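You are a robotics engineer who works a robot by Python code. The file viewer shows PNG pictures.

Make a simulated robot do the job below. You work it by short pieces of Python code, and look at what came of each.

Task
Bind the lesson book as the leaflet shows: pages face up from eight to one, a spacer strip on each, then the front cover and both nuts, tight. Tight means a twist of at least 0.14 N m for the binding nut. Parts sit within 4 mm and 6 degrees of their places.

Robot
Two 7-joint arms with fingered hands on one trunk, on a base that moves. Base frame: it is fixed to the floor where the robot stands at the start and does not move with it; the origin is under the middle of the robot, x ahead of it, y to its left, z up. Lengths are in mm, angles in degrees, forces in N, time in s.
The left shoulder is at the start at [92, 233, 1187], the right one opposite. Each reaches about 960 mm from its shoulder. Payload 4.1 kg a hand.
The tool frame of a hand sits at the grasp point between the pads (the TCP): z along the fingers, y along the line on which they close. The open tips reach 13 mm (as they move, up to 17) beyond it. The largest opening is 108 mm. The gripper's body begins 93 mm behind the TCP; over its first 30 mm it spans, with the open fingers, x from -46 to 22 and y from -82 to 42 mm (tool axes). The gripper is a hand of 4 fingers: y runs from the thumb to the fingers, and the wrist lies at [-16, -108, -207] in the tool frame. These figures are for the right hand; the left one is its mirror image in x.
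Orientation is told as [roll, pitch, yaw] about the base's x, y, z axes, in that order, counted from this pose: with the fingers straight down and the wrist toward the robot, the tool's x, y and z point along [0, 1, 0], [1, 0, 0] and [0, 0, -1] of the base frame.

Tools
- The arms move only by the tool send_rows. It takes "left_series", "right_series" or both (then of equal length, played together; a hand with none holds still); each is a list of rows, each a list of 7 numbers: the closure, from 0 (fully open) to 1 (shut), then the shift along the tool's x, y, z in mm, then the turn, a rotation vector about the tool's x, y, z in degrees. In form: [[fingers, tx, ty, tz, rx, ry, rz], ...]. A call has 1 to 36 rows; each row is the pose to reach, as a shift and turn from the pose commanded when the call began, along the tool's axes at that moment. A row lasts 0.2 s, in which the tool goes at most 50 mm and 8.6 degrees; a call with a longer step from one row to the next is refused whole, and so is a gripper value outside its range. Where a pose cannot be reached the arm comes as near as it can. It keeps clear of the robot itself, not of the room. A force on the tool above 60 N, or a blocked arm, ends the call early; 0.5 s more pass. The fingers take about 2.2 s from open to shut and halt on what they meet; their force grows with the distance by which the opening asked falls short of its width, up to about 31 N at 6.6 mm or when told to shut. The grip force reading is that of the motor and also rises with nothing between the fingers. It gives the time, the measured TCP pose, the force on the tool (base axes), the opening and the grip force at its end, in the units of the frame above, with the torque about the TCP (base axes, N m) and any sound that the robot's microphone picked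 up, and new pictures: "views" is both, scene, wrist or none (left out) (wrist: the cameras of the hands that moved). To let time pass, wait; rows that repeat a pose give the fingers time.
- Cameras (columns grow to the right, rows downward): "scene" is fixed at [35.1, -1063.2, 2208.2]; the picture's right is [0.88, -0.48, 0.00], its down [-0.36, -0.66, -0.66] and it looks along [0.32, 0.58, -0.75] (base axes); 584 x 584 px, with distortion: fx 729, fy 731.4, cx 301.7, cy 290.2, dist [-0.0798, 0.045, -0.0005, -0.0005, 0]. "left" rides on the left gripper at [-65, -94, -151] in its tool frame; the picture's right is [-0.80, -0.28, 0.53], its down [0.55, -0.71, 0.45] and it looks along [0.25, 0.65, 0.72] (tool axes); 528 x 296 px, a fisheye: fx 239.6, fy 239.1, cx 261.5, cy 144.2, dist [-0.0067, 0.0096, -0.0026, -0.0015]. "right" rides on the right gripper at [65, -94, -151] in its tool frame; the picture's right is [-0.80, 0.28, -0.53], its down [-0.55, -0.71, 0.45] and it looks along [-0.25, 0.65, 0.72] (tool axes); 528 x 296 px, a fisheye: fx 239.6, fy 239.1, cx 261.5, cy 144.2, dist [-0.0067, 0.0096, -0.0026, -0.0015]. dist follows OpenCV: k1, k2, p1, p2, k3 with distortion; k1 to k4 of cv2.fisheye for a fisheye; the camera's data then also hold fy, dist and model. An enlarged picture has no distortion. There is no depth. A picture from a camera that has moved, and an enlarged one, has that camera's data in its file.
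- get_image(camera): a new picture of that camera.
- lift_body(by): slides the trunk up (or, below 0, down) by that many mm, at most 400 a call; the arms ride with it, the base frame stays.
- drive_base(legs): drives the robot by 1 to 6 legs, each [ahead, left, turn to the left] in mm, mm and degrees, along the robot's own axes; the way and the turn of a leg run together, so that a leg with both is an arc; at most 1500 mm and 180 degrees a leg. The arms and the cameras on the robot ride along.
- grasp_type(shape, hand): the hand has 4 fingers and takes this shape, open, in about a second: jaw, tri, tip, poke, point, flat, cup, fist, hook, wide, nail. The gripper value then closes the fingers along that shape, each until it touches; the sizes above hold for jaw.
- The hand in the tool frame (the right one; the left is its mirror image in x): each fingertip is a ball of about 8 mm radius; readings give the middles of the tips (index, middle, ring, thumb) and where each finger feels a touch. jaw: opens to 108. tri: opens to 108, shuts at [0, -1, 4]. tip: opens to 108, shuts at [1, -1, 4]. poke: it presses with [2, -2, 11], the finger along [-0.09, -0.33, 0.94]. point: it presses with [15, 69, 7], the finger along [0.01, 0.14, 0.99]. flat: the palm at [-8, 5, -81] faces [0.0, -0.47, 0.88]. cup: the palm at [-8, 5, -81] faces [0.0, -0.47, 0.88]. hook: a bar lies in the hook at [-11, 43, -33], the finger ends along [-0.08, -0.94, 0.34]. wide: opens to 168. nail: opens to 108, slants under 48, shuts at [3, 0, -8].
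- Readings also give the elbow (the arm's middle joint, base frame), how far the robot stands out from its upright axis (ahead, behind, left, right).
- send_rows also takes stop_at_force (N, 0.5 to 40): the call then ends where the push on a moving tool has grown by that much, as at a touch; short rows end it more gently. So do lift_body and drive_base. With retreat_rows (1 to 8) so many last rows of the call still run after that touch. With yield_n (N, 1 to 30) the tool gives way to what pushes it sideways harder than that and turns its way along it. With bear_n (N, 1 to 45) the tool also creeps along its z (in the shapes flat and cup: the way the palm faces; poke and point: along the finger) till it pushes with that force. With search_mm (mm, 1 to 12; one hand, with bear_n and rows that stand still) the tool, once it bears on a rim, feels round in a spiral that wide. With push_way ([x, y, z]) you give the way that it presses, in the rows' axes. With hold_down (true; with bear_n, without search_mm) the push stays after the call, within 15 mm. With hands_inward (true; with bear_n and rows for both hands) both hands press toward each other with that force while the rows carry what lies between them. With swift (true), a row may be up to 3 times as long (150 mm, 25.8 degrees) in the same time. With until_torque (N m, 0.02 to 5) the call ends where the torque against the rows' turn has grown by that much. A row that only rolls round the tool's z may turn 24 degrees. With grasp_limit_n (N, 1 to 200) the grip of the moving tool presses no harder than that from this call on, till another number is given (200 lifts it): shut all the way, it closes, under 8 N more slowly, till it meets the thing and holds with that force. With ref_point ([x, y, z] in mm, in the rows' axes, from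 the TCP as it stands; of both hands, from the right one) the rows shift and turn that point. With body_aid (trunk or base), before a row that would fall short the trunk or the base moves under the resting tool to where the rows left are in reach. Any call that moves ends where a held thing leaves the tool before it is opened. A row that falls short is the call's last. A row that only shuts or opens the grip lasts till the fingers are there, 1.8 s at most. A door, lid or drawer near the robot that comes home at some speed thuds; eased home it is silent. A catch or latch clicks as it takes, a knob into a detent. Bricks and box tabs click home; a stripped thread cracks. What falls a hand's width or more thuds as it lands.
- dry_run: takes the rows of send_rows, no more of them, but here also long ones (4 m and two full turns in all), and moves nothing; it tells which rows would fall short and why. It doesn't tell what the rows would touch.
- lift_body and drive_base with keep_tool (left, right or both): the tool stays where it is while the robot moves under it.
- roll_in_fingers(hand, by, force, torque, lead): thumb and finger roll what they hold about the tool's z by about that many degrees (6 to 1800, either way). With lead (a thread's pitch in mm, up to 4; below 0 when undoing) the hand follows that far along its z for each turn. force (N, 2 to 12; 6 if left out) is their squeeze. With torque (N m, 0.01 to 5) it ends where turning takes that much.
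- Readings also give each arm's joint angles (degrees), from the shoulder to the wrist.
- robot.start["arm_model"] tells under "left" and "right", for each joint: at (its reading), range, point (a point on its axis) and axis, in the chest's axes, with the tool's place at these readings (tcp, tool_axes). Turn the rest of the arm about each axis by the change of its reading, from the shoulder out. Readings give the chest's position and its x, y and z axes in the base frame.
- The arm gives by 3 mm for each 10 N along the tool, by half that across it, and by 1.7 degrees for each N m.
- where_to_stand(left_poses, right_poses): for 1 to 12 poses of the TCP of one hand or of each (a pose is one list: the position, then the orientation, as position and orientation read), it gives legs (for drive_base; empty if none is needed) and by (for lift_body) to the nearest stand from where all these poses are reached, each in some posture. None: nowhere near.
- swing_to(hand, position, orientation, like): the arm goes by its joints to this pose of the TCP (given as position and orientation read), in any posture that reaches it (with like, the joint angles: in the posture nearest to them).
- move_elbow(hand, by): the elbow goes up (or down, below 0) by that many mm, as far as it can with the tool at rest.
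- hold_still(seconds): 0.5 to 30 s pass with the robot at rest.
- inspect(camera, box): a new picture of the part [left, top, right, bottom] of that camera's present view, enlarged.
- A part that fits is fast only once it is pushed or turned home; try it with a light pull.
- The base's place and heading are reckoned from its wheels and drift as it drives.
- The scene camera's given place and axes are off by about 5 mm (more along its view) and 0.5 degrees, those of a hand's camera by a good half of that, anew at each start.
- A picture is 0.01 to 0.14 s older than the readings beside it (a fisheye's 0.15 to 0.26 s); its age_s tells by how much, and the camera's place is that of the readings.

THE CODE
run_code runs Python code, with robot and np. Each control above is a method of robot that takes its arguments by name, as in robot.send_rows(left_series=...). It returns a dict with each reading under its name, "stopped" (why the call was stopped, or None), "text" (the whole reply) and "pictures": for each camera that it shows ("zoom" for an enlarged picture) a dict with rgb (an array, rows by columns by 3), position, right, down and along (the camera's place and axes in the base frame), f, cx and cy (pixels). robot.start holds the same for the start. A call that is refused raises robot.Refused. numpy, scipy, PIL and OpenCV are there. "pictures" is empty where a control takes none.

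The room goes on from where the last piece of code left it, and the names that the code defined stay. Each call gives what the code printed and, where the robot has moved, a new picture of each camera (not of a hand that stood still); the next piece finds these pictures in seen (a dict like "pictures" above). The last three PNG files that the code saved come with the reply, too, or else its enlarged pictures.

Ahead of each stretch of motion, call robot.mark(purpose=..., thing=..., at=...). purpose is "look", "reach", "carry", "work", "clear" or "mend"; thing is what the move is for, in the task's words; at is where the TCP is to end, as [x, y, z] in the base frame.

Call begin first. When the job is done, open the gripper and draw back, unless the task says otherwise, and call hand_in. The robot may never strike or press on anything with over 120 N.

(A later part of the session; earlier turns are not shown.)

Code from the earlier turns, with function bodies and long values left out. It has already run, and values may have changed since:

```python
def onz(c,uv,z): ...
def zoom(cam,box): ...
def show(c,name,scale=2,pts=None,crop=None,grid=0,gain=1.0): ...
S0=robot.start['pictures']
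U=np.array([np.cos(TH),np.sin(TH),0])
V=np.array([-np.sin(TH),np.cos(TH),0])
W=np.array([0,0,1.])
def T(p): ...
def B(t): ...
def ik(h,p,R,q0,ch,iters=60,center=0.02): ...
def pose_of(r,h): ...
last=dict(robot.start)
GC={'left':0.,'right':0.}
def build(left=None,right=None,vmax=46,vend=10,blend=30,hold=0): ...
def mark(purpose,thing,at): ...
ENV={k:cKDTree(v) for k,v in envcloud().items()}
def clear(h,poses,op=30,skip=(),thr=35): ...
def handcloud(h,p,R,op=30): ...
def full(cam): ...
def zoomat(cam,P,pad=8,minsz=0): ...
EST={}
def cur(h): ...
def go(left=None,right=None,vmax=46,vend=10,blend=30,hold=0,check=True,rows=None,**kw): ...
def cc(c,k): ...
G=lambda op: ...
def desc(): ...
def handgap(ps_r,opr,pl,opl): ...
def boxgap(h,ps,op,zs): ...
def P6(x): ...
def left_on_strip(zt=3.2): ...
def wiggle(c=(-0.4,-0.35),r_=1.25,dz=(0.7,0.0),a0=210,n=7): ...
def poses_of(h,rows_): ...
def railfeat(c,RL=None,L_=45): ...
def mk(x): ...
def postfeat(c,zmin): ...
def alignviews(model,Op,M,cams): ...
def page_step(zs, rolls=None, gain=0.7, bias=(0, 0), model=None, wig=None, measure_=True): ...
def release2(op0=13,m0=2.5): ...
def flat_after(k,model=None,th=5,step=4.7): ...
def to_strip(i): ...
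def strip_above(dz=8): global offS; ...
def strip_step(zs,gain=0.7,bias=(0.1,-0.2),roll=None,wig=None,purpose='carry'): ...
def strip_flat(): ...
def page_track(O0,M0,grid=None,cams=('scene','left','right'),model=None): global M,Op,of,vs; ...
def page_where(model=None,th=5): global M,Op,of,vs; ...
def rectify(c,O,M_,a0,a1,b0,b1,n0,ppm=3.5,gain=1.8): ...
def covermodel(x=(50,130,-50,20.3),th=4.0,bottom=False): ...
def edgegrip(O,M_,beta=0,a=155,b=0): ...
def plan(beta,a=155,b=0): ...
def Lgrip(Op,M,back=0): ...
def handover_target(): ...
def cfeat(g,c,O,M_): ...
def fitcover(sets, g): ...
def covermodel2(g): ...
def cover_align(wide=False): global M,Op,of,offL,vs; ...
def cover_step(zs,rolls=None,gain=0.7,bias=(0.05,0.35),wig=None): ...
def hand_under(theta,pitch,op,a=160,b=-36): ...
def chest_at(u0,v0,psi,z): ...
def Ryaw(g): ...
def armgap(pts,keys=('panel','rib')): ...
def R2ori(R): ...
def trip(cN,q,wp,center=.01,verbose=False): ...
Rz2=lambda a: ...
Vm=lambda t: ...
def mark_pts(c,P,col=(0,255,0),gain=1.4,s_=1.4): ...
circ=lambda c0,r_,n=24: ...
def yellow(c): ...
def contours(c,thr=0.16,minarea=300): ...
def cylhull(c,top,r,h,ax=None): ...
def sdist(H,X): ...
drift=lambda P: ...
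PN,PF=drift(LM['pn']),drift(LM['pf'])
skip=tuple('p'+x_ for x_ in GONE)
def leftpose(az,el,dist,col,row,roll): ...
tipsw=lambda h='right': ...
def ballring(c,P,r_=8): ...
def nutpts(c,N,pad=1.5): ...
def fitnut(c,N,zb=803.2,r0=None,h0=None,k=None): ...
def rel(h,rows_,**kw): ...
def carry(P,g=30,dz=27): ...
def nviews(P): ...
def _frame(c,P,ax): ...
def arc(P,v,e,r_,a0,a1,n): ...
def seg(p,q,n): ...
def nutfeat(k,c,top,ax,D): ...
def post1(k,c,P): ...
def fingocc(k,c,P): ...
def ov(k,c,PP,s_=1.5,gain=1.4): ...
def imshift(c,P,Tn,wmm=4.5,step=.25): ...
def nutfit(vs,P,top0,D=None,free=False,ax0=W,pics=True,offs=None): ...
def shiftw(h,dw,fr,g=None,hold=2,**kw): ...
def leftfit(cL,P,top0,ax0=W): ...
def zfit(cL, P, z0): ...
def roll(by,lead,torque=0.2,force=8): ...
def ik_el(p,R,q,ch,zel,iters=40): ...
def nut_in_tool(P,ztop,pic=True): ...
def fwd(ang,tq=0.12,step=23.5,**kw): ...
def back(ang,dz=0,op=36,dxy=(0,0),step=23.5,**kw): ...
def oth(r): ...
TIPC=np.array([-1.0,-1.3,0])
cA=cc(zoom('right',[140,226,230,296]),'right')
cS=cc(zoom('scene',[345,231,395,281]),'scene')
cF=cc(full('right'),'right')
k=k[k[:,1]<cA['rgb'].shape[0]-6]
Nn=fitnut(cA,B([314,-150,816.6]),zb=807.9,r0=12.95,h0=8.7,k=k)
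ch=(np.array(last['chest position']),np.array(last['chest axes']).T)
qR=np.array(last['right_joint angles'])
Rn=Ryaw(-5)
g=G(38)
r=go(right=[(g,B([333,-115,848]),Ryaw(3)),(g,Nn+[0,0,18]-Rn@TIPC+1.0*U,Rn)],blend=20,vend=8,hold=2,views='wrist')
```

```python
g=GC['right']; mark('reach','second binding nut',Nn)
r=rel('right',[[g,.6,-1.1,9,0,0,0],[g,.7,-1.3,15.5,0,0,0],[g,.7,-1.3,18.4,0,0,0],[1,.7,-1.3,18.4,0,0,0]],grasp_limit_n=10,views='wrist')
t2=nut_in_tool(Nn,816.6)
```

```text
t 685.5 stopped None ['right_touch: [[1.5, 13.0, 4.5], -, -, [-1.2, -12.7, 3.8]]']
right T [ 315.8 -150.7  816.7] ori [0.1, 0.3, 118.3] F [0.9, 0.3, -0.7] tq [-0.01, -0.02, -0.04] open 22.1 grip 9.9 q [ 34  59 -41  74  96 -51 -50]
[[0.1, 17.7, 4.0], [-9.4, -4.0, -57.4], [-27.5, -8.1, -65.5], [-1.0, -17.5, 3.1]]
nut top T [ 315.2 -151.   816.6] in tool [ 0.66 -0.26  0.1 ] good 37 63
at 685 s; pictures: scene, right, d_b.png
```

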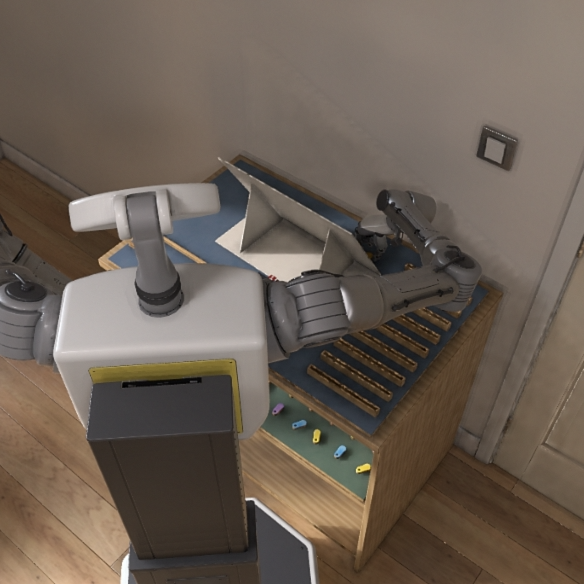

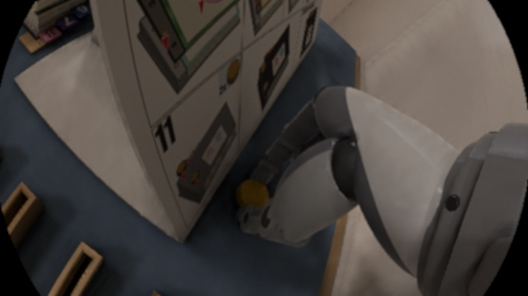

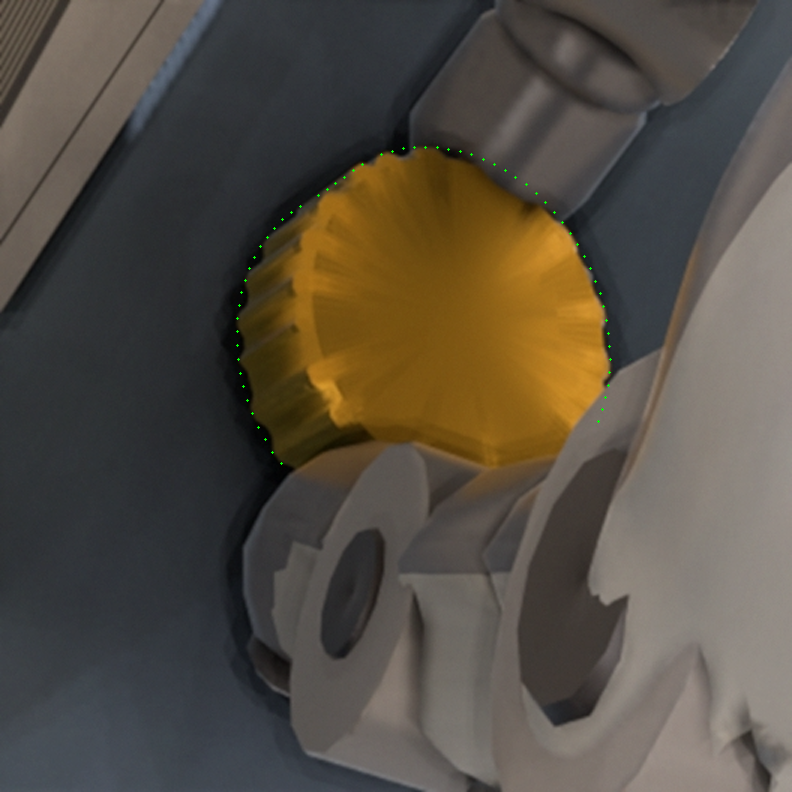

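```python
EST.pop('right',None); p,R=cur('right'); NUTT=np.array([.6,-.3,0]); PFr=B([39.6,4.2,859]); Rg=Ryaw(10)
wr=[(1,p+[0,0,48],Ryaw(-3)),(1,B([305,-312,880]),Ryaw(10)),(1,B([90,-304,890]),Ryaw(24)),(1,B([25,-130,895]),Ryaw(24)),(1,PFr+[0,0,28]-Rg@NUTT,Rg)]
rows=build(None,wr,46,10,42,2); rr=rows['right_series']; rr.insert(0,[1,0,0,-6,0,0,0]); print(len(rr),robot.dry_run(**rows)['text'][:60])
pr_=poses_of('right',rr); print([clear('right',[x_],24,skip,200).get('panel',200) for x_ in pr_],clear('right',pr_[3:],24,skip,70))
ch=(np.array(last['chest position']),np.array(last['chest axes']).T); q=np.array(last['right_joint angles'])
for p_,R_ in pr_:
    q,ep,er,pts=ik('right',p_,R_,q,ch,iters=8,center=.01); print(T(p_).round(),q.round(),round(ep+er,1),T(pts[3]).round(),round(armgap(pts)))
```

```text
22 every row is in reach
right fingertips at the last pose, as 
[10, 16, 27, 32, 35, 55, 58, 43, 47, 59, 67, 55, 49, 57, 69, 71, 65, 55, 48, 45, 45, 45] {'panel': 32, 'rib': 52, 'table': 53, 'posts': 19}
[ 316. -151.  823.] [ 34.  58. -41.  73.  96. -52. -50.] 0.0 [  95. -473. 1134.] 98
[ 316. -151.  834.] [ 34.  60. -40.  75.  96. -52. -48.] 0.0 [  96. -479. 1140.] 103
[ 315. -165.  857.] [ 32.  63. -39.  80.  96. -51. -43.] 0.0 [  96. -502. 1154.] 118
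[ 312. -201.  869.] [ 28.  68. -37.  85.  96. -49. -40.] 0.0 [  87. -539. 1170.] 140
[ 309. -246.  874.] [ 22.  74. -35.  89.  98. -45. -38.] 0.0 [  75. -575. 1187.] 164
[ 303. -288.  878.] [ 15.  78. -32.  93. 100. -41. -37.] 0.0 [  60. -607. 1207.] 188
[ 278. -309.  881.] [  9.  83. -32. 100.  98. -35. -30.] 0.0 [  46. -633. 1232.] 190
[ 235. -309.  883.] [  3.  88. -34. 111.  85. -26. -12.] 0.0 [  35. -651. 1259.] 172
[ 190. -308.  885.] [ -6.  90. -31. 119.  62. -22.  11.] 0.0 [  19. -669. 1266.] 157
[ 144. -306.  887.] [-17.  86. -23. 126.  44. -26.  26.] 0.0 [  -6. -691. 1248.] 153
[ 104. -298.  889.] [-22.  81. -19. 132.  34. -33.  34.] 0.0 [ -29. -704. 1220.] 154
[  78. -270.  891.] [-18.  76. -22. 136.  29. -42.  37.] 0.0 [ -32. -695. 1182.] 139
[  61. -228.  892.] [ -9.  70. -28. 138.  26. -51.  39.] 0.0 [ -20. -667. 1141.] 115
[  46. -185.  893.] [ -1.  64. -34. 139.  24. -59.  41.] 0.0 [  -8. -630. 1102.] 100
[  32. -142.  894.] [  6.  58. -39. 138.  22. -66.  42.] 0.0 [   3. -587. 1071.] 94
[ 29. -98. 893.] [ 13.  54. -43. 134.  24. -68.  40.] 0.0 [  19. -542. 1055.] 86
[ 33. -57. 891.] [ 19.  51. -45. 129.  28. -67.  37.] 0.0 [  34. -502. 1051.] 69
[ 37. -26. 889.] [ 24.  48. -47. 125.  31. -66.  34.] 0.0 [  44. -473. 1051.] 56
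[ 39.  -5. 888.] [ 27.  47. -48. 122.  33. -65.  31.] 0.0 [  50. -453. 1052.] 49
[ 40.   4. 887.] [ 28.  46. -49. 120.  34. -64.  30.] 0.0 [  52. -444. 1053.] 45
[ 40.   4. 887.] [ 28.  46. -49. 120.  34. -64.  30.] 0.0 [  53. -444. 1054.] 44
[ 40.   4. 887.] [ 28.  46. -49. 120.  34. -64.  31.] 0.0 [  53. -444. 1054.] 44
at 685 s; pictures: scene
```

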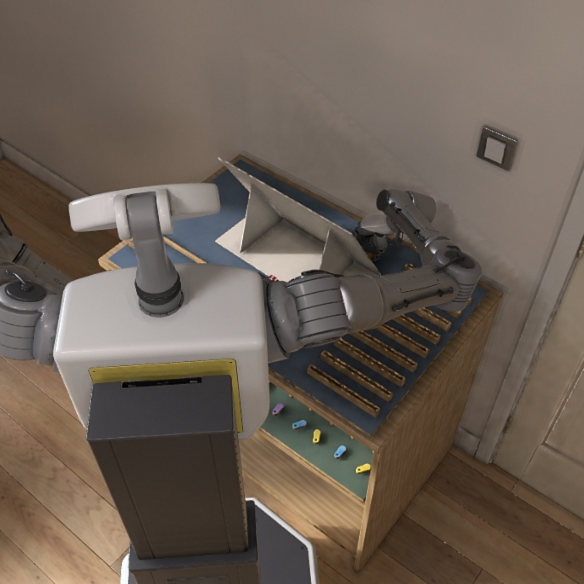

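```python
mark('carry','second binding nut',PFr+[0,0,9])
r=go(rows=rows,views='wrist'); print(oth(r),r['right_fingertips'],r.get('right_touch'),T(r['right_elbow']).round())
cL,cR_=nviews(PF); p,R=pose_of(last,'right')
top,ax,D_,bot,ofs=nutfit([('left',cL),('right',cR_)],PF,p+R@np.array([.6,-.3,0])-2*U-1*V)
```

```text
t 691.1 rows 22 stopped None ['right_touch: [[1.3, 12.7, 4.1], -, -, [-0.7, -11.1, 3.4]]']
right T [ 39.6   3.8 887.3] ori [0.3, -0.4, 103.9] F [0.7, 0.0, -0.4] tq [0.01, 0.01, -0.05] open 21.9 grip 10.2 q [ 26  45 -47 121  33 -65  29]
[] [[0.1, 17.7, 4.0], [-8.8, -1.8, -63.3], [-26.5, -2.6, -71.3], [-0.3, -17.5, 3.1]] [[1.3, 12.7, 4.1], None, None, [-0.7, -11.1, 3.4]] [  47. -448. 1048.]
good ['72/77', '34/36', '38/51', '23/24'] {'R': np.float64(12.95), 'H': np.float64(8.7), 'r': np.float64(8.0), 'h': np.float64(4.75)} tilt u,v deg [-1.5  1.1] offs [ 0.6  1.1 -0.1  2.2  4.8 -4.3]
nut bottom - post: du 0.77 dv -0.66 z 872.96
at 691 s; pictures: scene, right, d_a.png, d_b.png
```

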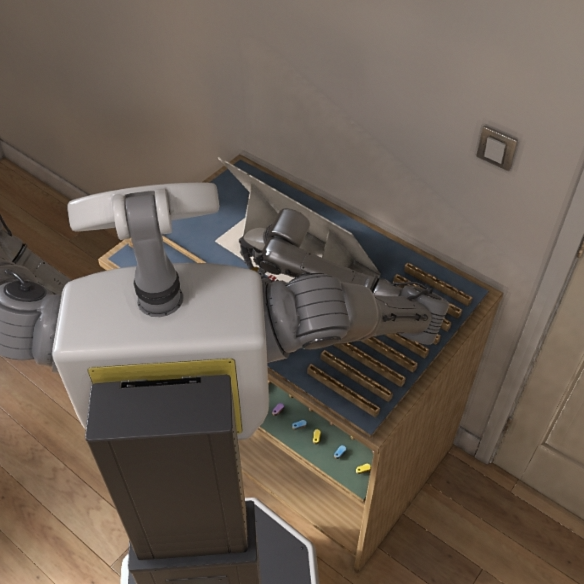

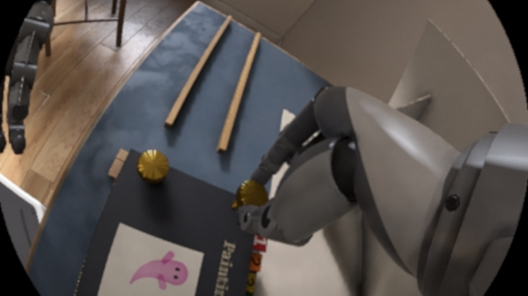

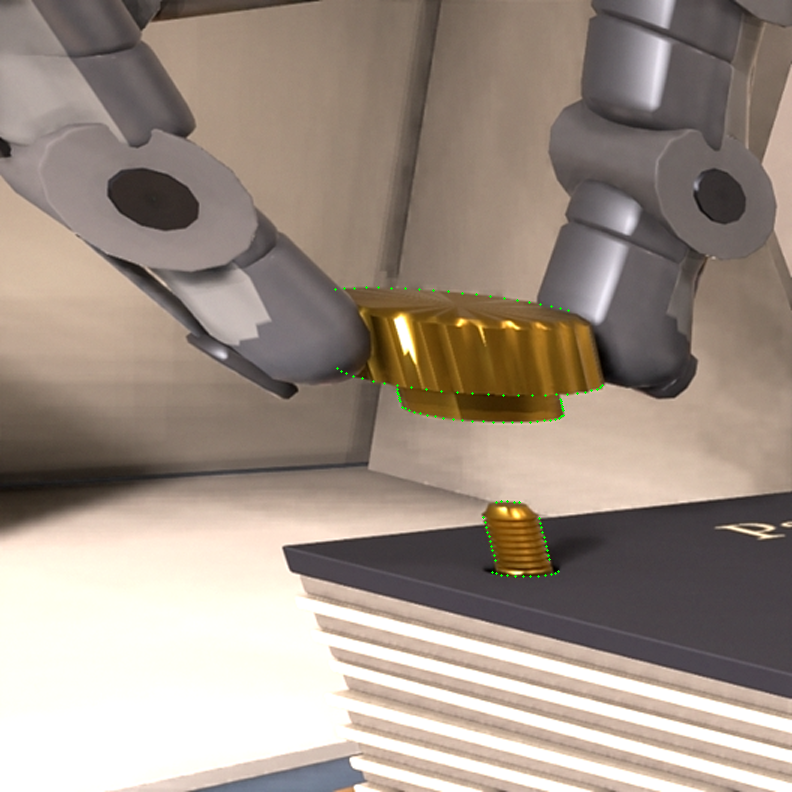

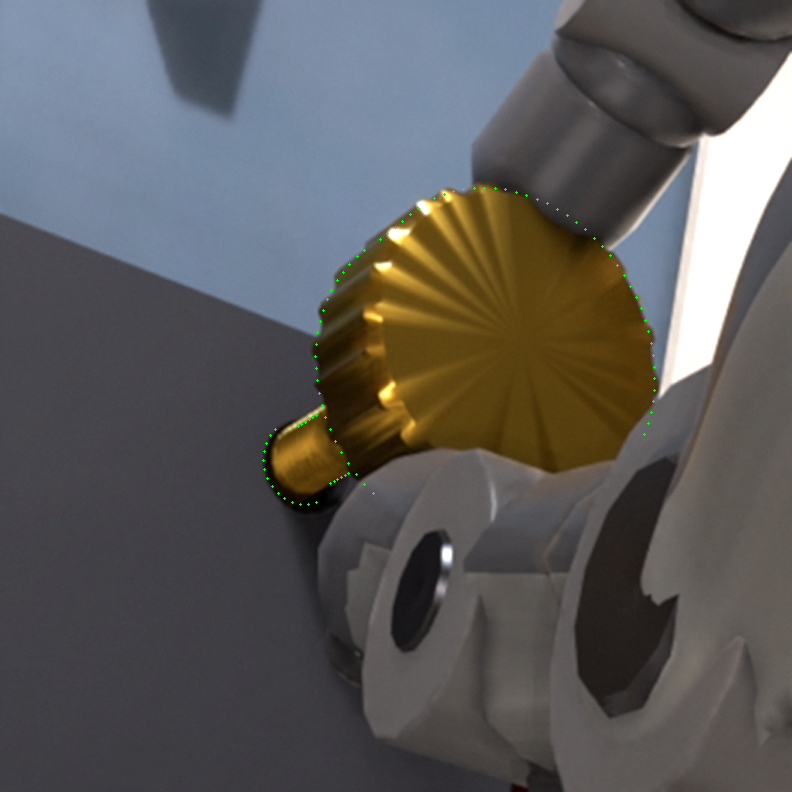

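```python
dw=-.5*U+.45*V-10.2*W; p0=pose_of(last,'right')[0]
r=shiftw('right',dw,[(.8,.6),(1,1)],hold=1,views='none'); dm=pose_of(last,'right')[0]-p0; print('moved',dm@U,dm@V,dm[2])
cL,cR_=nviews(PF)
top2,ax2,D_,bot2,of2=nutfit([('left',cL)],PF,top+dm)
show(cR_,'/tmp/d_b.png',1.5,gain=1.6)
```

```text
t 692.2 stopped None ['right_touch: [[1.8, 13.2, 4.3], -, -, [-1.2, -12.0, 2.9]]']
right T [ 39.8   3.8 875.9] ori [0.3, -0.4, 103.9] F [1.1, -0.1, 0.0] tq [0.0, -0.03, -0.02] open 21.9 grip 9.8 q [ 26  45 -48 120  32 -64  28]
[[0.1, 17.7, 4.0], [-8.8, -1.8, -63.3], [-26.5, -2.6, -71.3], [-0.3, -17.5, 3.1]]
moved 0.22329651757486335 0.011775620533910305 -11.399999999999977
good ['71/77', '34/37'] {'R': np.float64(12.95), 'H': np.float64(8.7), 'r': np.float64(8.0), 'h': np.float64(4.75)} tilt u,v deg [-1.4  1. ] offs [0.6 1.1 0.2]
nut bottom - post: du 1.25 dv -0.35 z 861.66
at 692 s; pictures: scene, right, d_a.png, d_b.png
```

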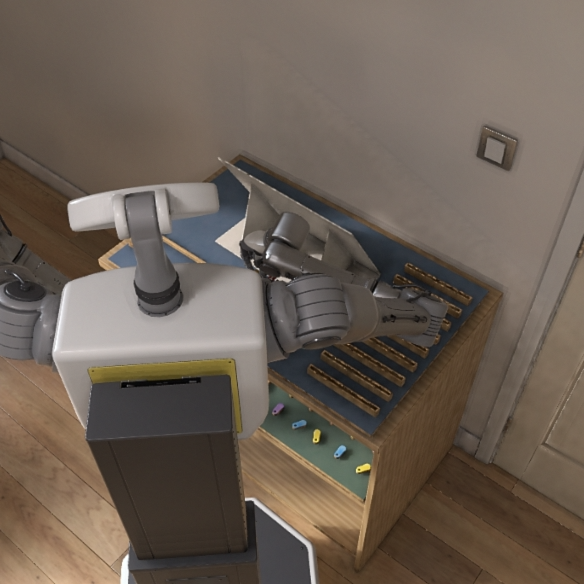

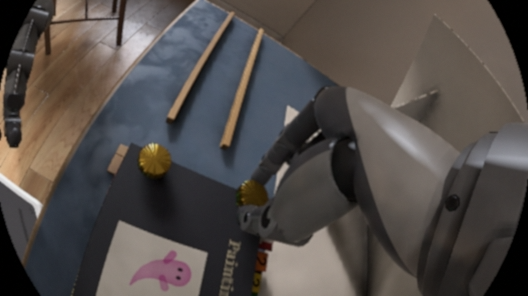

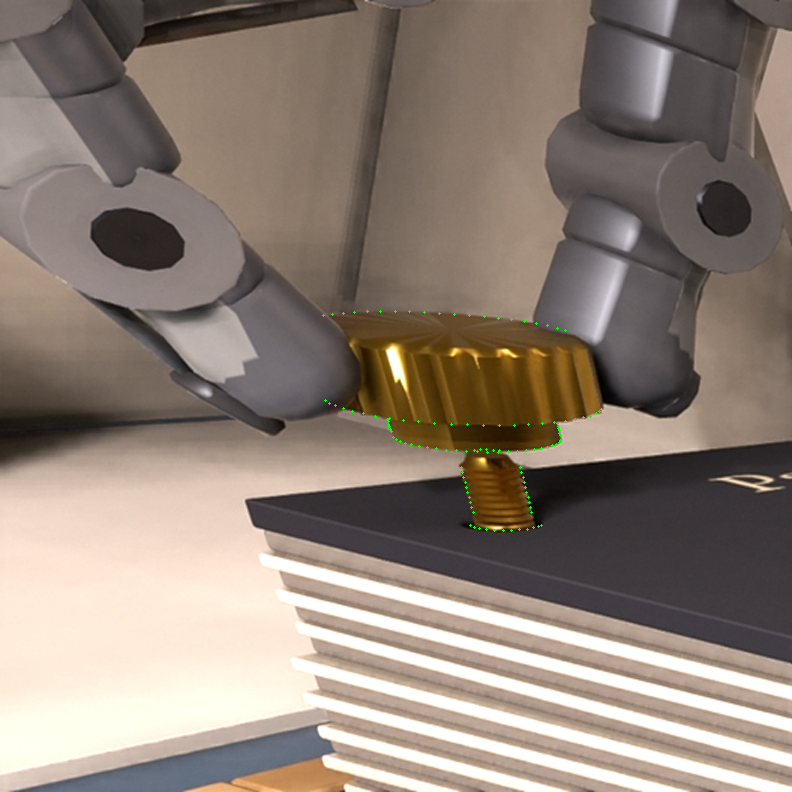

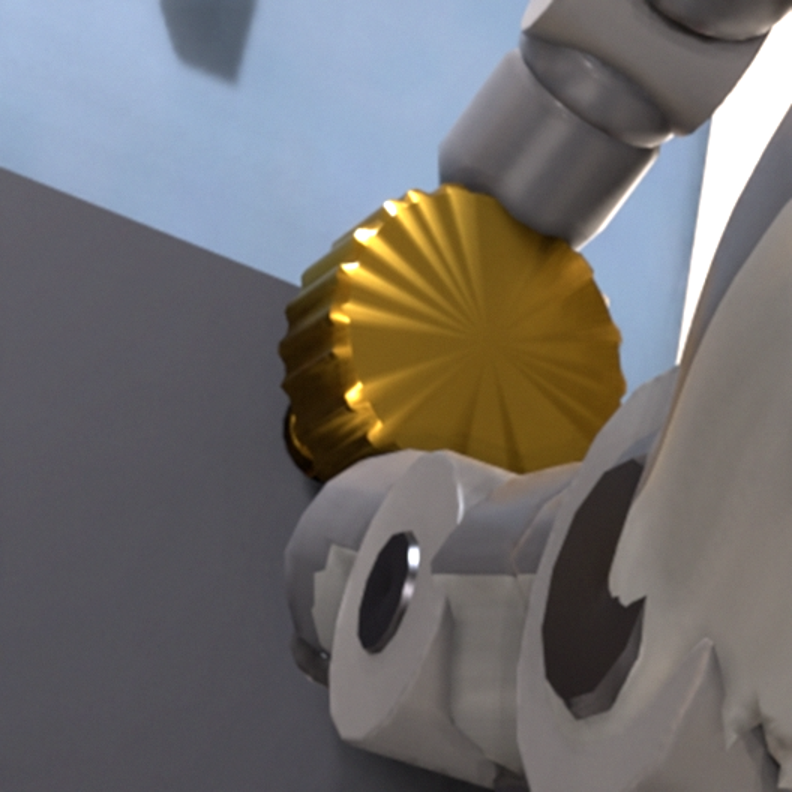

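```python
dw=-.7*U+.3*V-.6*W; p0=pose_of(last,'right')[0]
r=shiftw('right',dw,[(1,1)],hold=8,bear_n=3,views='none'); dm=pose_of(last,'right')[0]-p0; print('moved',dm@U,dm@V,dm[2],r.get('right_mean force'),oth(r))
cL,cR_=nviews(PF); ofs['left']=of2['left']; zb=zfit(cL,PF,854.8)
```

```text
t 694.2 stopped None ['right_touch: [[0.8, 13.7, 4.2], -, -, [-0.8, -12.1, 3.0]]']
right T [ 38.6   3.5 868.4] ori [0.3, -0.4, 103.9] F [0.0, -0.4, 3.9] tq [0.02, -0.01, 0.01] open 21.9 grip 10.2 q [ 25  44 -48 119  32 -63  28]
[[0.1, 17.7, 4.0], [-8.8, -1.8, -63.3], [-26.5, -2.6, -71.3], [-1.3, -17.8, 2.8]]
moved -1.196380698476883 -0.24222556494302871 -7.5 [0.05, -0.44, 0.62] []
good ['74/78', '0/0'] {'R': np.float64(12.95), 'H': np.float64(8.7), 'r': np.float64(8.0), 'h': np.float64(4.75)} tilt u,v deg [-1.   0.2] offs [0.6 1.1 0.2]
nut bottom - post: du -1.14 dv 0.56 z 855.31
  on the post axis: bottom z 855.00, gap to cover 4.90, side -0.17
at 694 s; pictures: scene, right, d_a.png
```

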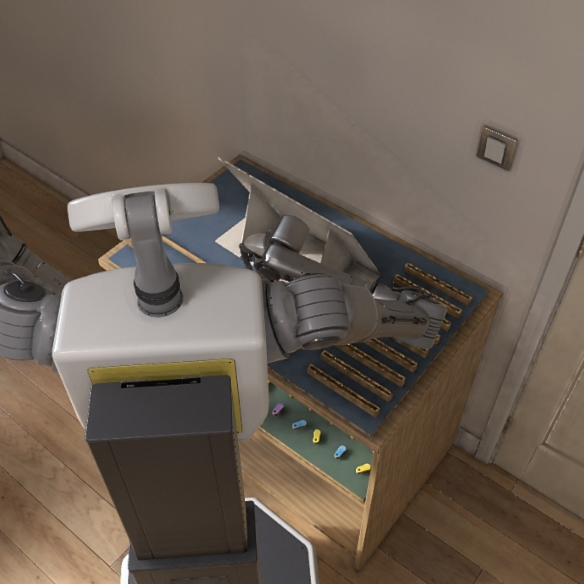

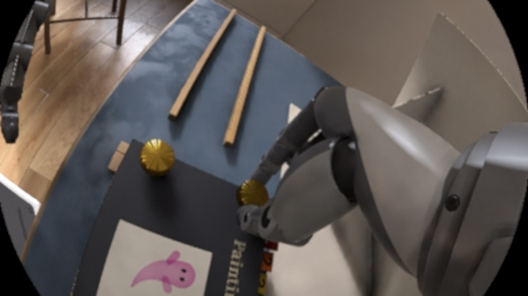

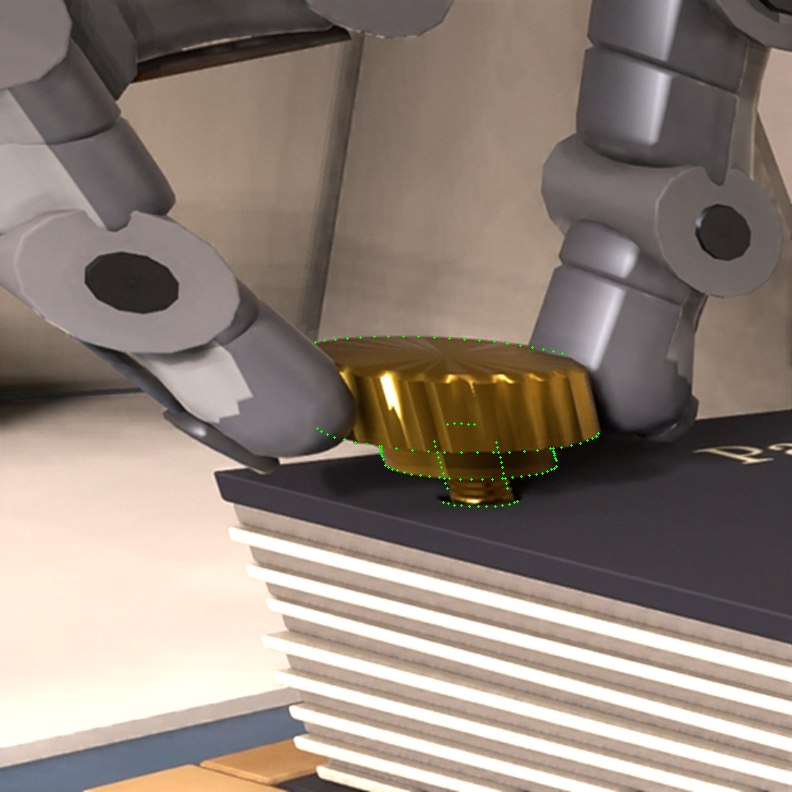

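```python
print(robot.dry_run(right_series=[[1,0,0,0,0,0,a_] for a_ in(22.5,45,67.5,90)])['text'][:80])
mark('work','second binding nut',PFr+[0,0,5])
r=fwd(90,tq=0.12); TOT2=90; print(oth(r))
def strokes(n,ang=94,dz=0,op=34,**kw):
    # starts and ends pinched at the clockwise end of the stroke
    g=G(op); rows_=[]; m=int(np.ceil(ang/23.9)); z=0
    for i in range(n):
        rows_+=[[g,0,0,z,0,0,0]]
        if i==0 and dz: z=dz; rows_+=[[g,0,0,z,0,0,-7]]; As=np.linspace(7,ang,m+1)[1:]
        else: As=np.linspace(0,ang,m+1)[1:]
        rows_+=[[g,0,0,z,0,0,-a_] for a_ in As]+[[1,0,0,z,0,0,-ang]]+[[1,0,0,z,0,0,-a_] for a_ in np.linspace(ang,0,m+1)[1:]]
    r=rel('right',rows_,views='none',**kw); print('  elbow',T(r['right_elbow']).round(),oth(r)); return r
if not r['stopped'] and T(r['right_elbow'])[2]>900:
    r=strokes(3,dz=1.2); TOT2+=3*94
cL=zoomat('left',np.array([PF-[0,0,12],PF+[0,0,10]]),pad=22); zb=zfit(cL,PF,854)
```

```text
every row is in reach
right fingertips at the last pose, as now bent (base frame
t 695.4 stopped None ['right_touch: [[0.1, 11.5, 3.5], -, -, [0.2, -13.4, 3.0]]']
right T [ 38.4   3.8 868.2] ori [0.3, 0.2, 13.9] F [-0.9, -2.5, 0.6] tq [-0.03, -0.02, 0.0] open 21.0 grip 10.1 q [  22    9  -39  103  -18 -115   88]
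[[-0.6, 17.1, 4.3], [-8.8, -1.8, -63.3], [-26.5, -2.6, -71.3], [-1.1, -19.0, 3.5]]
  elbow [-113. -303.  944.]
[]
t 706.5 stopped None ['right_touch: [[-0.3, 11.6, 3.6], -, -, [0.2, -13.1, 1.9]]']
right T [ 38.5   4.6 865.6] ori [0.3, 0.2, 13.9] F [0.0, -2.8, -0.4] tq [-0.05, -0.04, 0.04] open 22.3 grip 9.8 q [  22    9  -40  103  -18 -115   88]
[[1.3, 17.5, 3.4], [-8.7, -2.5, -63.9], [-27.1, -5.5, -71.1], [-1.1, -19.0, 3.5]]
  elbow [-109. -304.  942.] []
good ['50/51', '0/0'] {'R': np.float64(12.95), 'H': np.float64(8.7), 'r': np.float64(8.0), 'h': np.float64(4.75)} tilt u,v deg [-0.2  0.5] offs [0.6 1.1 0.2]
nut bottom - post: du -2.06 dv 1.32 z 854.05
  on the post axis: bottom z 853.43, gap to cover 3.33, side -0.05
at 707 s; pictures: scene, right, d_a.png
```

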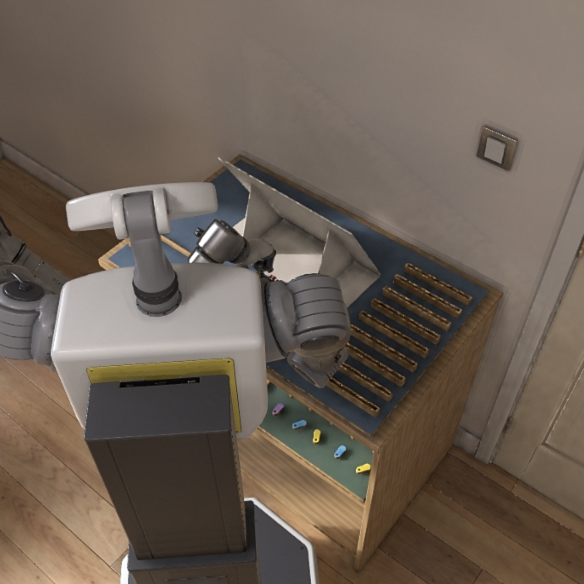

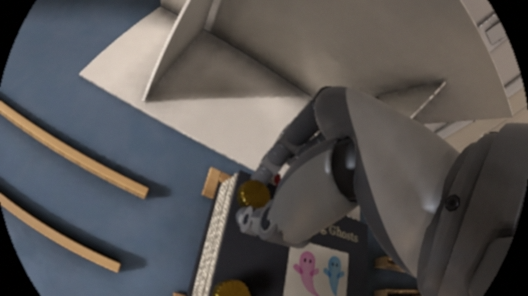

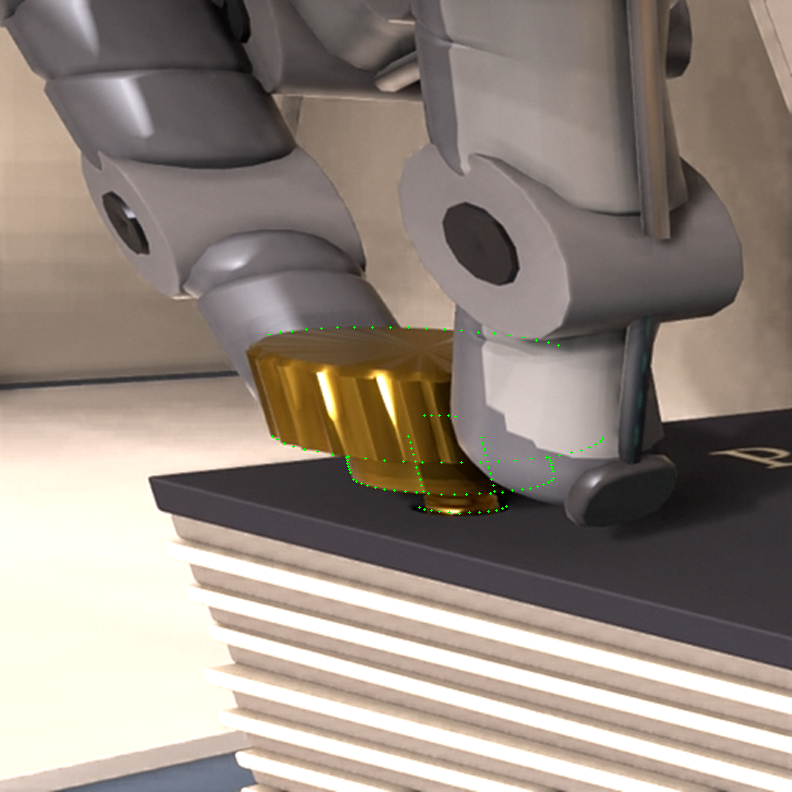

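```python
for dz in(0,.9,.8):
    r=strokes(3,dz=dz); TOT2+=3*94
    if r['stopped'] or T(r['right_elbow'])[2]<900 or r['right_opening']<18 or np.linalg.norm(r['right_contact_force'])>7: break
print(TOT2)
cL=zoomat('left',np.array([PF-[0,0,12],PF+[0,0,10]]),pad=22); zb=zfit(cL,PF,851.5)
```

```text
t 717.4 stopped None ['right_touch: [[-0.4, 13.0, 4.6], -, -, [-0.6, -13.2, 2.8]]']
right T [ 38.1   4.8 865.6] ori [0.1, 0.5, 13.8] F [-0.1, -2.4, -0.6] tq [0.01, -0.05, 0.02] open 19.8 grip 9.7 q [  22    9  -40  103  -17 -115   89]
[[-0.3, 18.4, 5.0], [-8.7, -2.5, -63.9], [-27.1, -5.5, -71.1], [-1.1, -19.0, 3.5]]
  elbow [-109. -303.  941.] []
t 728.3 stopped None ['right_touch: [[0.9, 13.4, 3.9], -, -, [0.2, -13.8, 2.8]]']
right T [ 37.9   2.8 864.8] ori [0.0, 0.3, 13.5] F [0.4, -5.8, -0.6] tq [-0.01, -0.03, 0.03] open 23.3 grip 9.4 q [  22   10  -40  103  -17 -116   89]
[[-0.3, 18.4, 5.0], [-9.5, -3.7, -61.2], [-27.5, -5.8, -69.3], [-1.1, -19.0, 3.5]]
  elbow [-107. -305.  945.] []
t 740.5 stopped None ['right_touch: [[0.7, 13.3, 4.6], -, -, [-0.6, -12.2, 3.0]]']
right T [ 38.2   4.2 863.2] ori [0.1, 0.3, 13.8] F [0.7, 0.4, -0.5] tq [0.02, -0.04, -0.02] open 20.3 grip 9.5 q [  22    9  -40  103  -17 -115   89]
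[[-0.3, 18.4, 5.0], [-9.5, -3.5, -63.4], [-27.1, -4.3, -71.4], [-1.0, -17.5, 3.8]]
  elbow [-110. -306.  941.] []
1218
good ['45/52', '0/0'] {'R': np.float64(12.95), 'H': np.float64(8.7), 'r': np.float64(8.0), 'h': np.float64(4.75)} tilt u,v deg [-1.1  0.5] offs [0.6 1.1 0.2]
nut bottom - post: du 0.41 dv 0.34 z 851.34
  on the post axis: bottom z 851.38, gap to cover 1.28, side 0.51
at 740 s; pictures: scene, d_a.png
```

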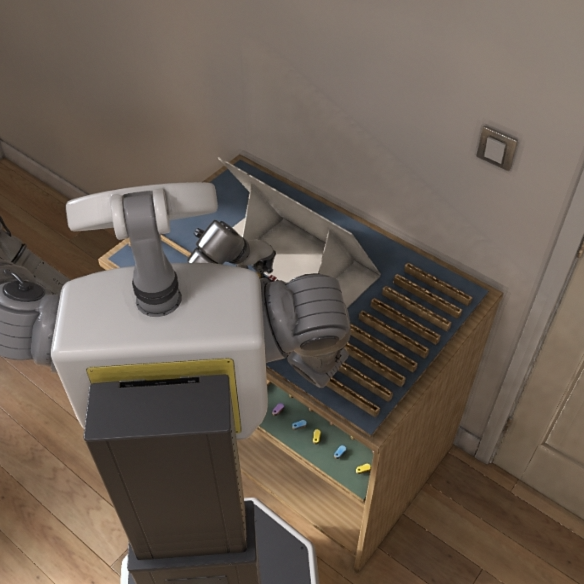

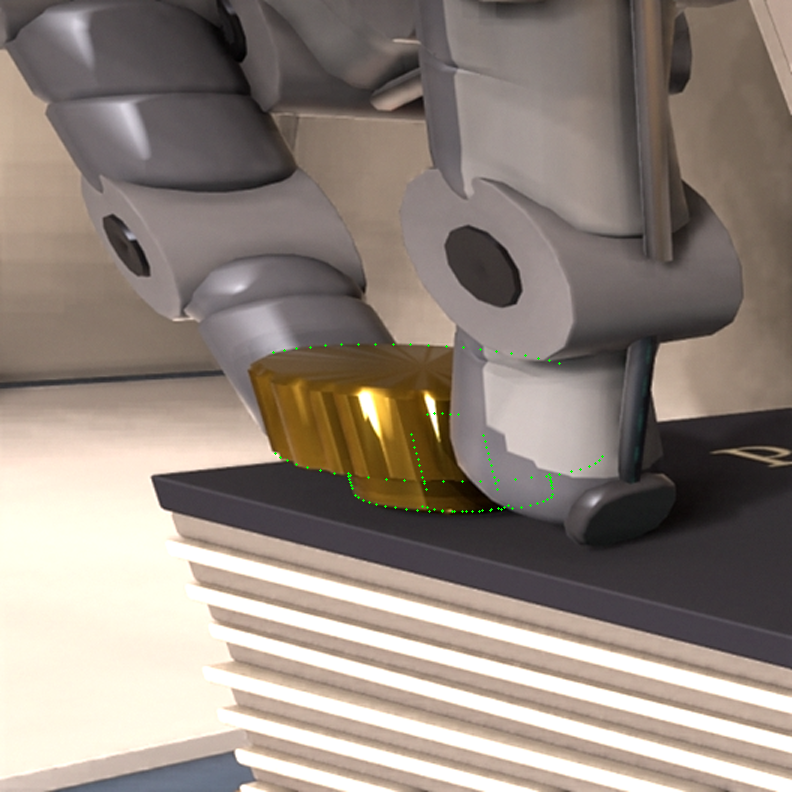

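```python
cLp=cL
r=strokes(3); TOT2+=3*94
cL=zoomat('left',np.array([PF-[0,0,12],PF+[0,0,10]]),pad=22); zb=zfit(cL,PF,850.7)
show(np.hstack([cLp['rgb'][::-1,::-1],cL['rgb'][::-1,::-1]]),'/tmp/d_a.png',1.5,gain=1.7)
```

```text
t 751.1 stopped None ['right_touch: [[0.0, 12.9, 4.1], -, -, [-1.1, -13.1, 3.5]]']
right T [ 38.8   4.8 863.5] ori [0.3, 0.2, 13.7] F [1.7, 0.3, -0.1] tq [0.04, 0.0, 0.01] open 22.2 grip 10.3 q [  22   10  -40  103  -17 -115   89]
[[0.0, 16.9, 3.6], [-8.7, -3.8, -61.0], [-27.0, -5.8, -70.6], [-0.5, -19.0, 3.3]]
  elbow [-105. -307.  945.] []
good ['54/59', '0/0'] {'R': np.float64(12.95), 'H': np.float64(8.7), 'r': np.float64(8.0), 'h': np.float64(4.75)} tilt u,v deg [-0.8  0.9] offs [0.6 1.1 0.2]
nut bottom - post: du 1.67 dv -0.91 z 850.62
  on the post axis: bottom z 851.12, gap to cover 1.02, side 0.17
at 751 s; pictures: scene, d_a.png
```

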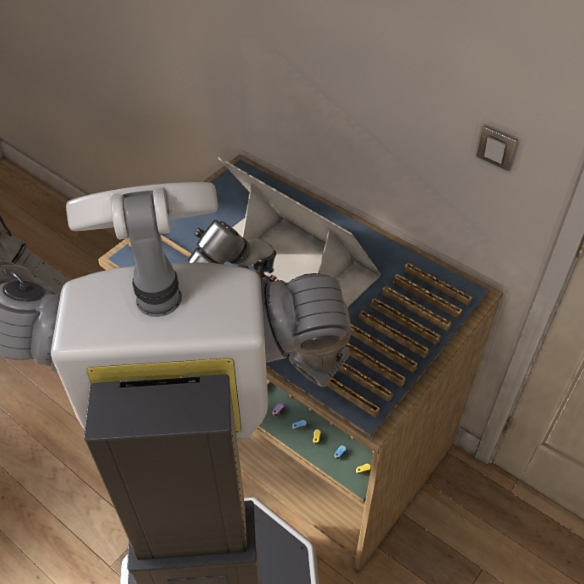

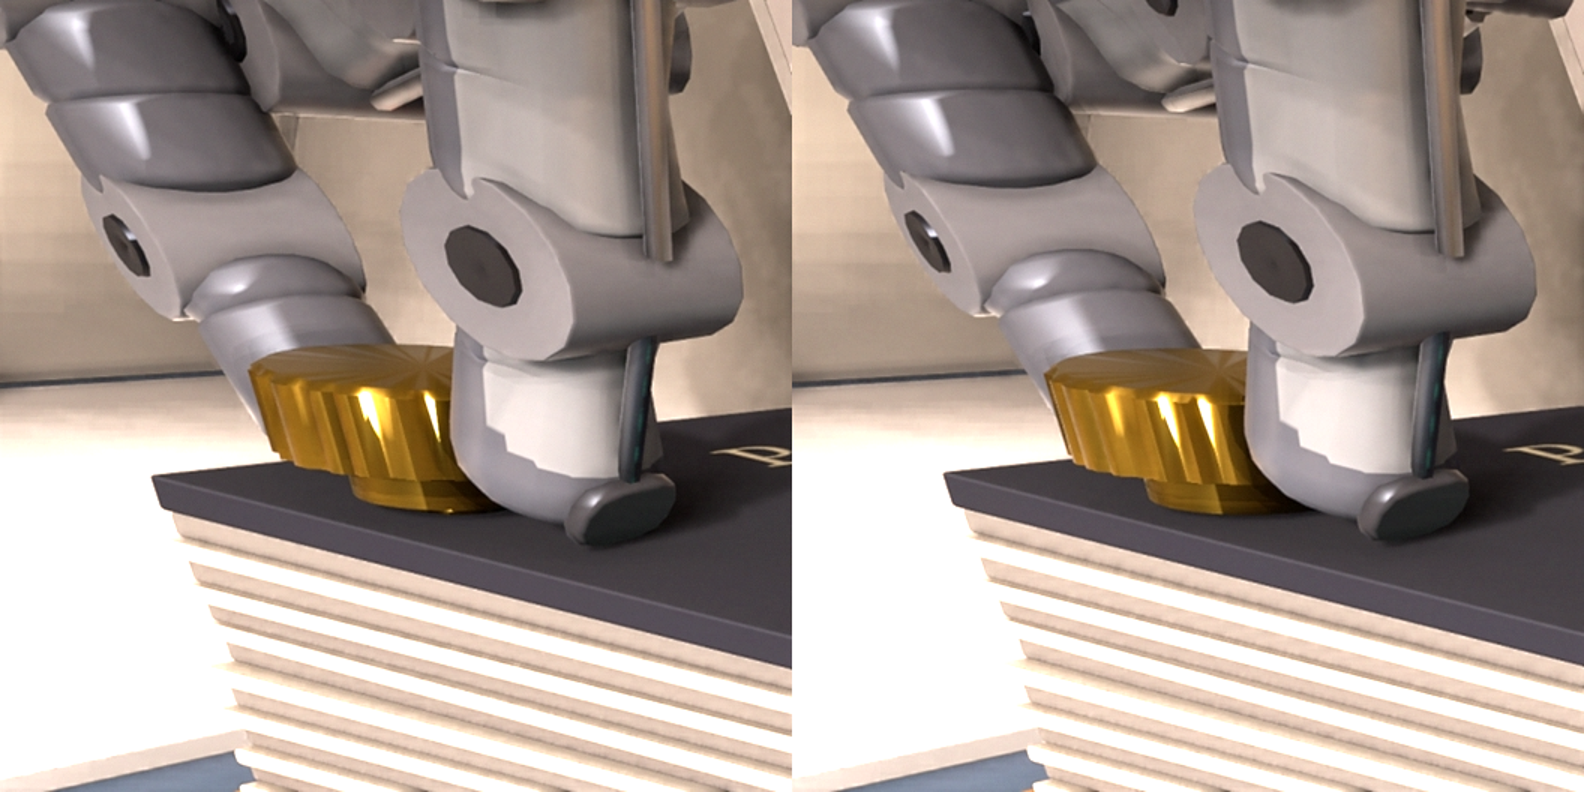

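```python
for i in range(4):
    r=back(92,op=34,grasp_limit_n=24)
    if r['stopped'] or r['right_opening']<16: break
    cLp=zoomat('left',np.array([PF-[0,0,12],PF+[0,0,10]]),pad=22)
    g0=113.5-r['right_orientation'][2]
    r=fwd(92,tq=0.2,step=15.4 if i<1 else 9.2); a_=113.5-r['right_orientation'][2]-g0; TOT2+=a_; print('turned',a_,oth(r))
    if r['stopped'] or abs(r['right_ft_torque'][2])>.09 or np.linalg.norm(r['right_contact_force'])>8: break
cL=zoomat('left',np.array([PF-[0,0,12],PF+[0,0,10]]),pad=22)
show(np.hstack([cLp['rgb'][::-1,::-1],cL['rgb'][::-1,::-1]]),'/tmp/d_a.png',1.5,gain=1.7)
```

```text
t 754.0 stopped None ['right_touch: [[2.4, 13.0, 3.9], -, -, [0.4, -11.7, 2.9]]']
right T [ 39.2   4.8 863.4] ori [-0.1, -0.2, 105.6] F [1.4, 0.8, 0.2] tq [0.03, 0.0, -0.02] open 23.4 grip 23.9 q [ 25  44 -48 118  32 -62  26]
[[2.3, 16.5, 4.3], [-9.1, -2.9, -54.0], [-27.6, -7.4, -61.6], [0.6, -18.3, 2.8]]
  elbow [  38. -448. 1038.]
t 755.8 stopped None ['right_touch: [[1.1, 12.4, 4.1], -, -, [0.0, -12.4, 3.4]]']
right T [ 38.7   4.5 863.4] ori [0.2, -0.3, 14.1] F [0.5, 2.2, 0.3] tq [0.04, -0.01, 0.15] open 19.5 grip 23.8 q [  22   10  -41  103  -17 -115   90]
[[2.3, 16.5, 4.3], [-9.2, -2.0, -63.5], [-26.3, -5.0, -71.2], [0.6, -18.3, 2.8]]
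  elbow [-104. -310.  947.]
turned 91.5 []
at 756 s; pictures: scene, d_a.png
```

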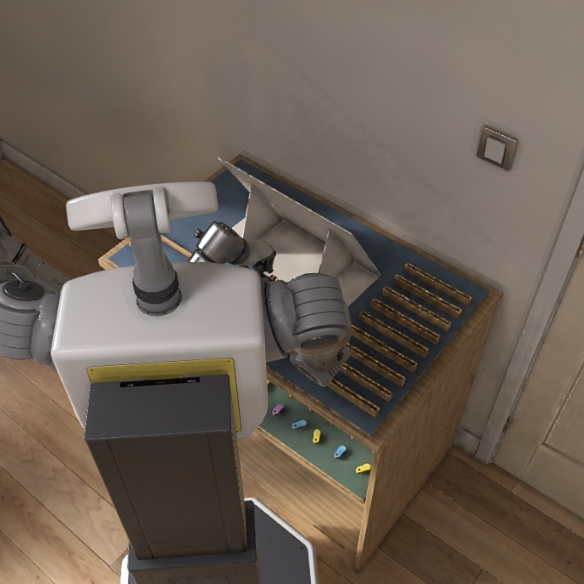

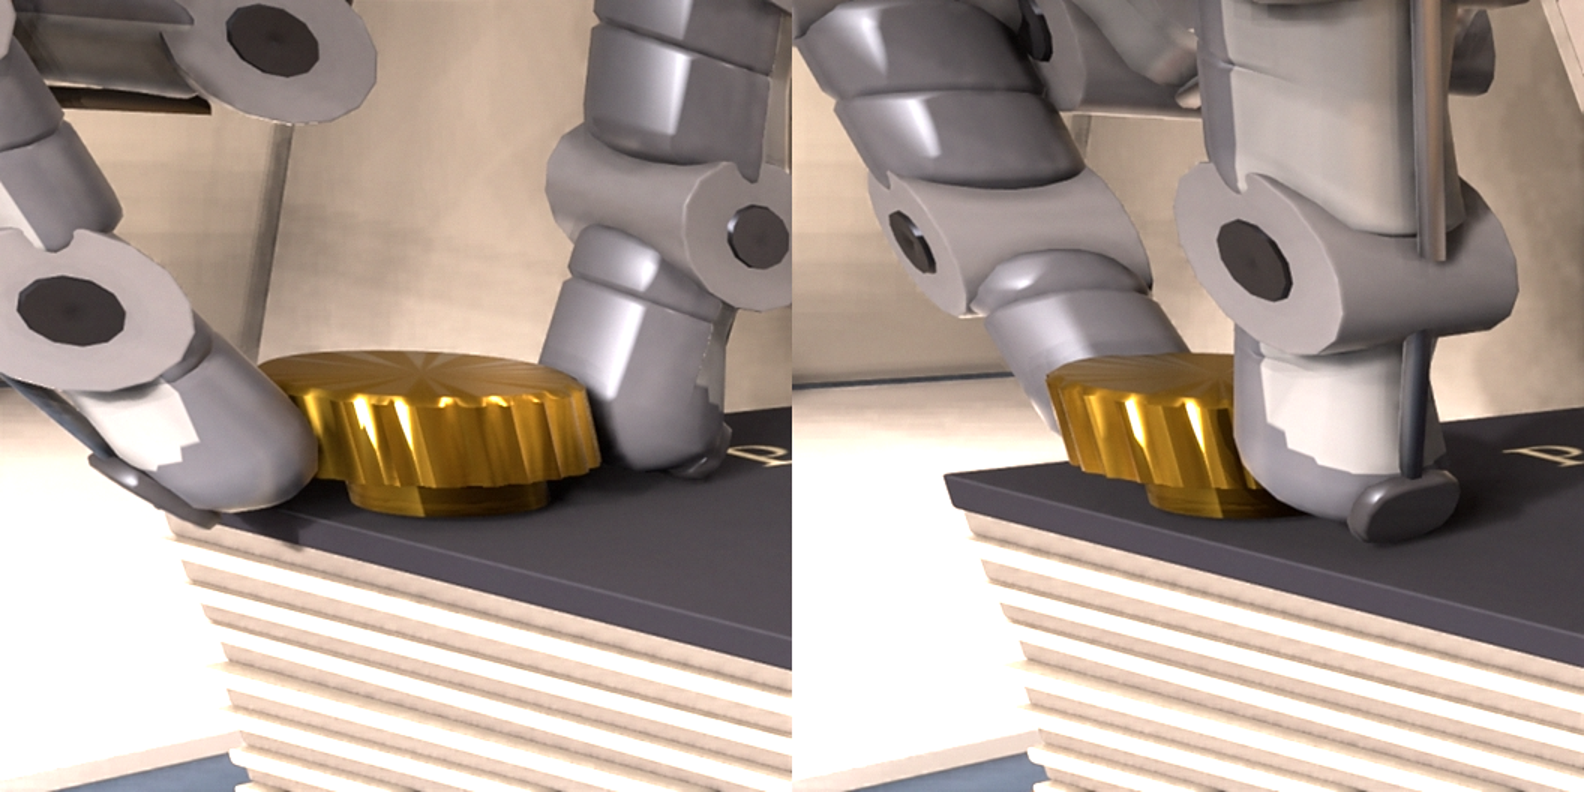

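```python
r=back(62,op=34,grasp_limit_n=24)
def kn(P): return zoomat('left',np.array([P-[0,0,9],P+[0,0,5]]),pad=17)['rgb'][::-1,::-1]
ims=[kn(PF)]; log=[(0,r['right_ft_torque'][2])]; a_=0
for st in(10,7,7,7):
    r=rel('right',[[1,0,0,0,0,0,st]],views='none'); a_+=st; log.append((a_,r['right_ft_torque'][2])); ims.append(kn(PF)); print(oth(r))
    if r['stopped'] or r['right_ft_torque'][2]>=.2 or np.linalg.norm(r['right_contact_force'])>9: break
print(log)
show(np.vstack([im[170:400] for im in ims]),'/tmp/d_a.png',1.5,gain=1.7)
```

```text
t 759.0 stopped None ['right_touch: [[0.9, 13.6, 3.5], -, -, [0.1, -12.4, 3.0]]']
right T [ 38.5   3.  863.3] ori [0.2, -0.2, 75.7] F [1.9, 1.7, 0.0] tq [0.05, 0.02, -0.03] open 18.7 grip 24.2 q [ 20  33 -46 118  10 -80  51]
[[2.3, 16.5, 4.3], [-9.0, -3.3, -56.2], [-26.7, -8.9, -65.4], [0.6, -18.3, 2.8]]
  elbow [ -15. -421.  987.]
t 759.6 stopped None ['right_touch: [[0.6, 13.0, 4.8], -, -, [-1.0, -13.1, 3.1]]']
right T [ 38.    4.5 865.3] ori [0.4, -0.2, 66.0] F [-0.6, 2.4, 1.0] tq [0.01, -0.02, 0.08] open 18.3 grip 24.3 q [ 20  29 -45 117   4 -86  58]
[[0.5, 16.9, 4.1], [-8.8, -3.7, -62.5], [-27.5, -6.6, -70.2], [0.6, -18.3, 2.8]]
[]
t 760.4 stopped None ['right_touch: [[-0.2, 12.9, 3.7], -, -, [-1.1, -11.7, 2.4]]']
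right T [ 36.5   6.4 865.2] ori [0.3, -0.4, 59.0] F [-2.0, 5.5, -0.4] tq [0.05, -0.03, 0.07] open 18.3 grip 24.0 q [ 20  26 -45 116   0 -91  62]
[[0.5, 16.9, 4.1], [-8.8, -3.7, -62.5], [-26.6, -3.8, -70.2], [-0.3, -17.1, 1.6]]
[]
t 761.2 stopped None ['right_touch: [[0.0, 12.6, 4.2], -, -, [-1.1, -12.6, 2.4]]']
right T [ 37.3   8.5 864.7] ori [0.4, -0.4, 52.2] F [-4.2, 6.6, 0.1] tq [0.06, 0.02, 0.18] open 18.3 grip 23.8 q [ 20  24 -45 115  -3 -95  67]
[[0.7, 15.7, 4.1], [-8.9, -3.8, -63.6], [-26.6, -3.8, -70.2], [-0.3, -17.1, 1.6]]
[]
t 762.0 stopped None ['right_touch: [[-1.2, 12.1, 3.7], -, -, [-1.8, -9.5, 2.0]]']
right T [ 35.9  10.7 865.3] ori [0.4, -0.3, 45.3] F [-8.9, 11.6, 0.8] tq [0.04, -0.02, 0.02] open 18.4 grip 24.1 q [ 20  21 -45 113  -6 -99  71]
[[1.1, 15.0, 4.2], [-8.9, -3.8, -63.6], [-26.6, -3.8, -70.2], [-0.1, -15.1, 2.2]]
[]
[(0, -0.03), (10, 0.08), (17, 0.07), (24, 0.18), (31, 0.02)]
at 762 s; pictures: scene, right, d_a.png
```

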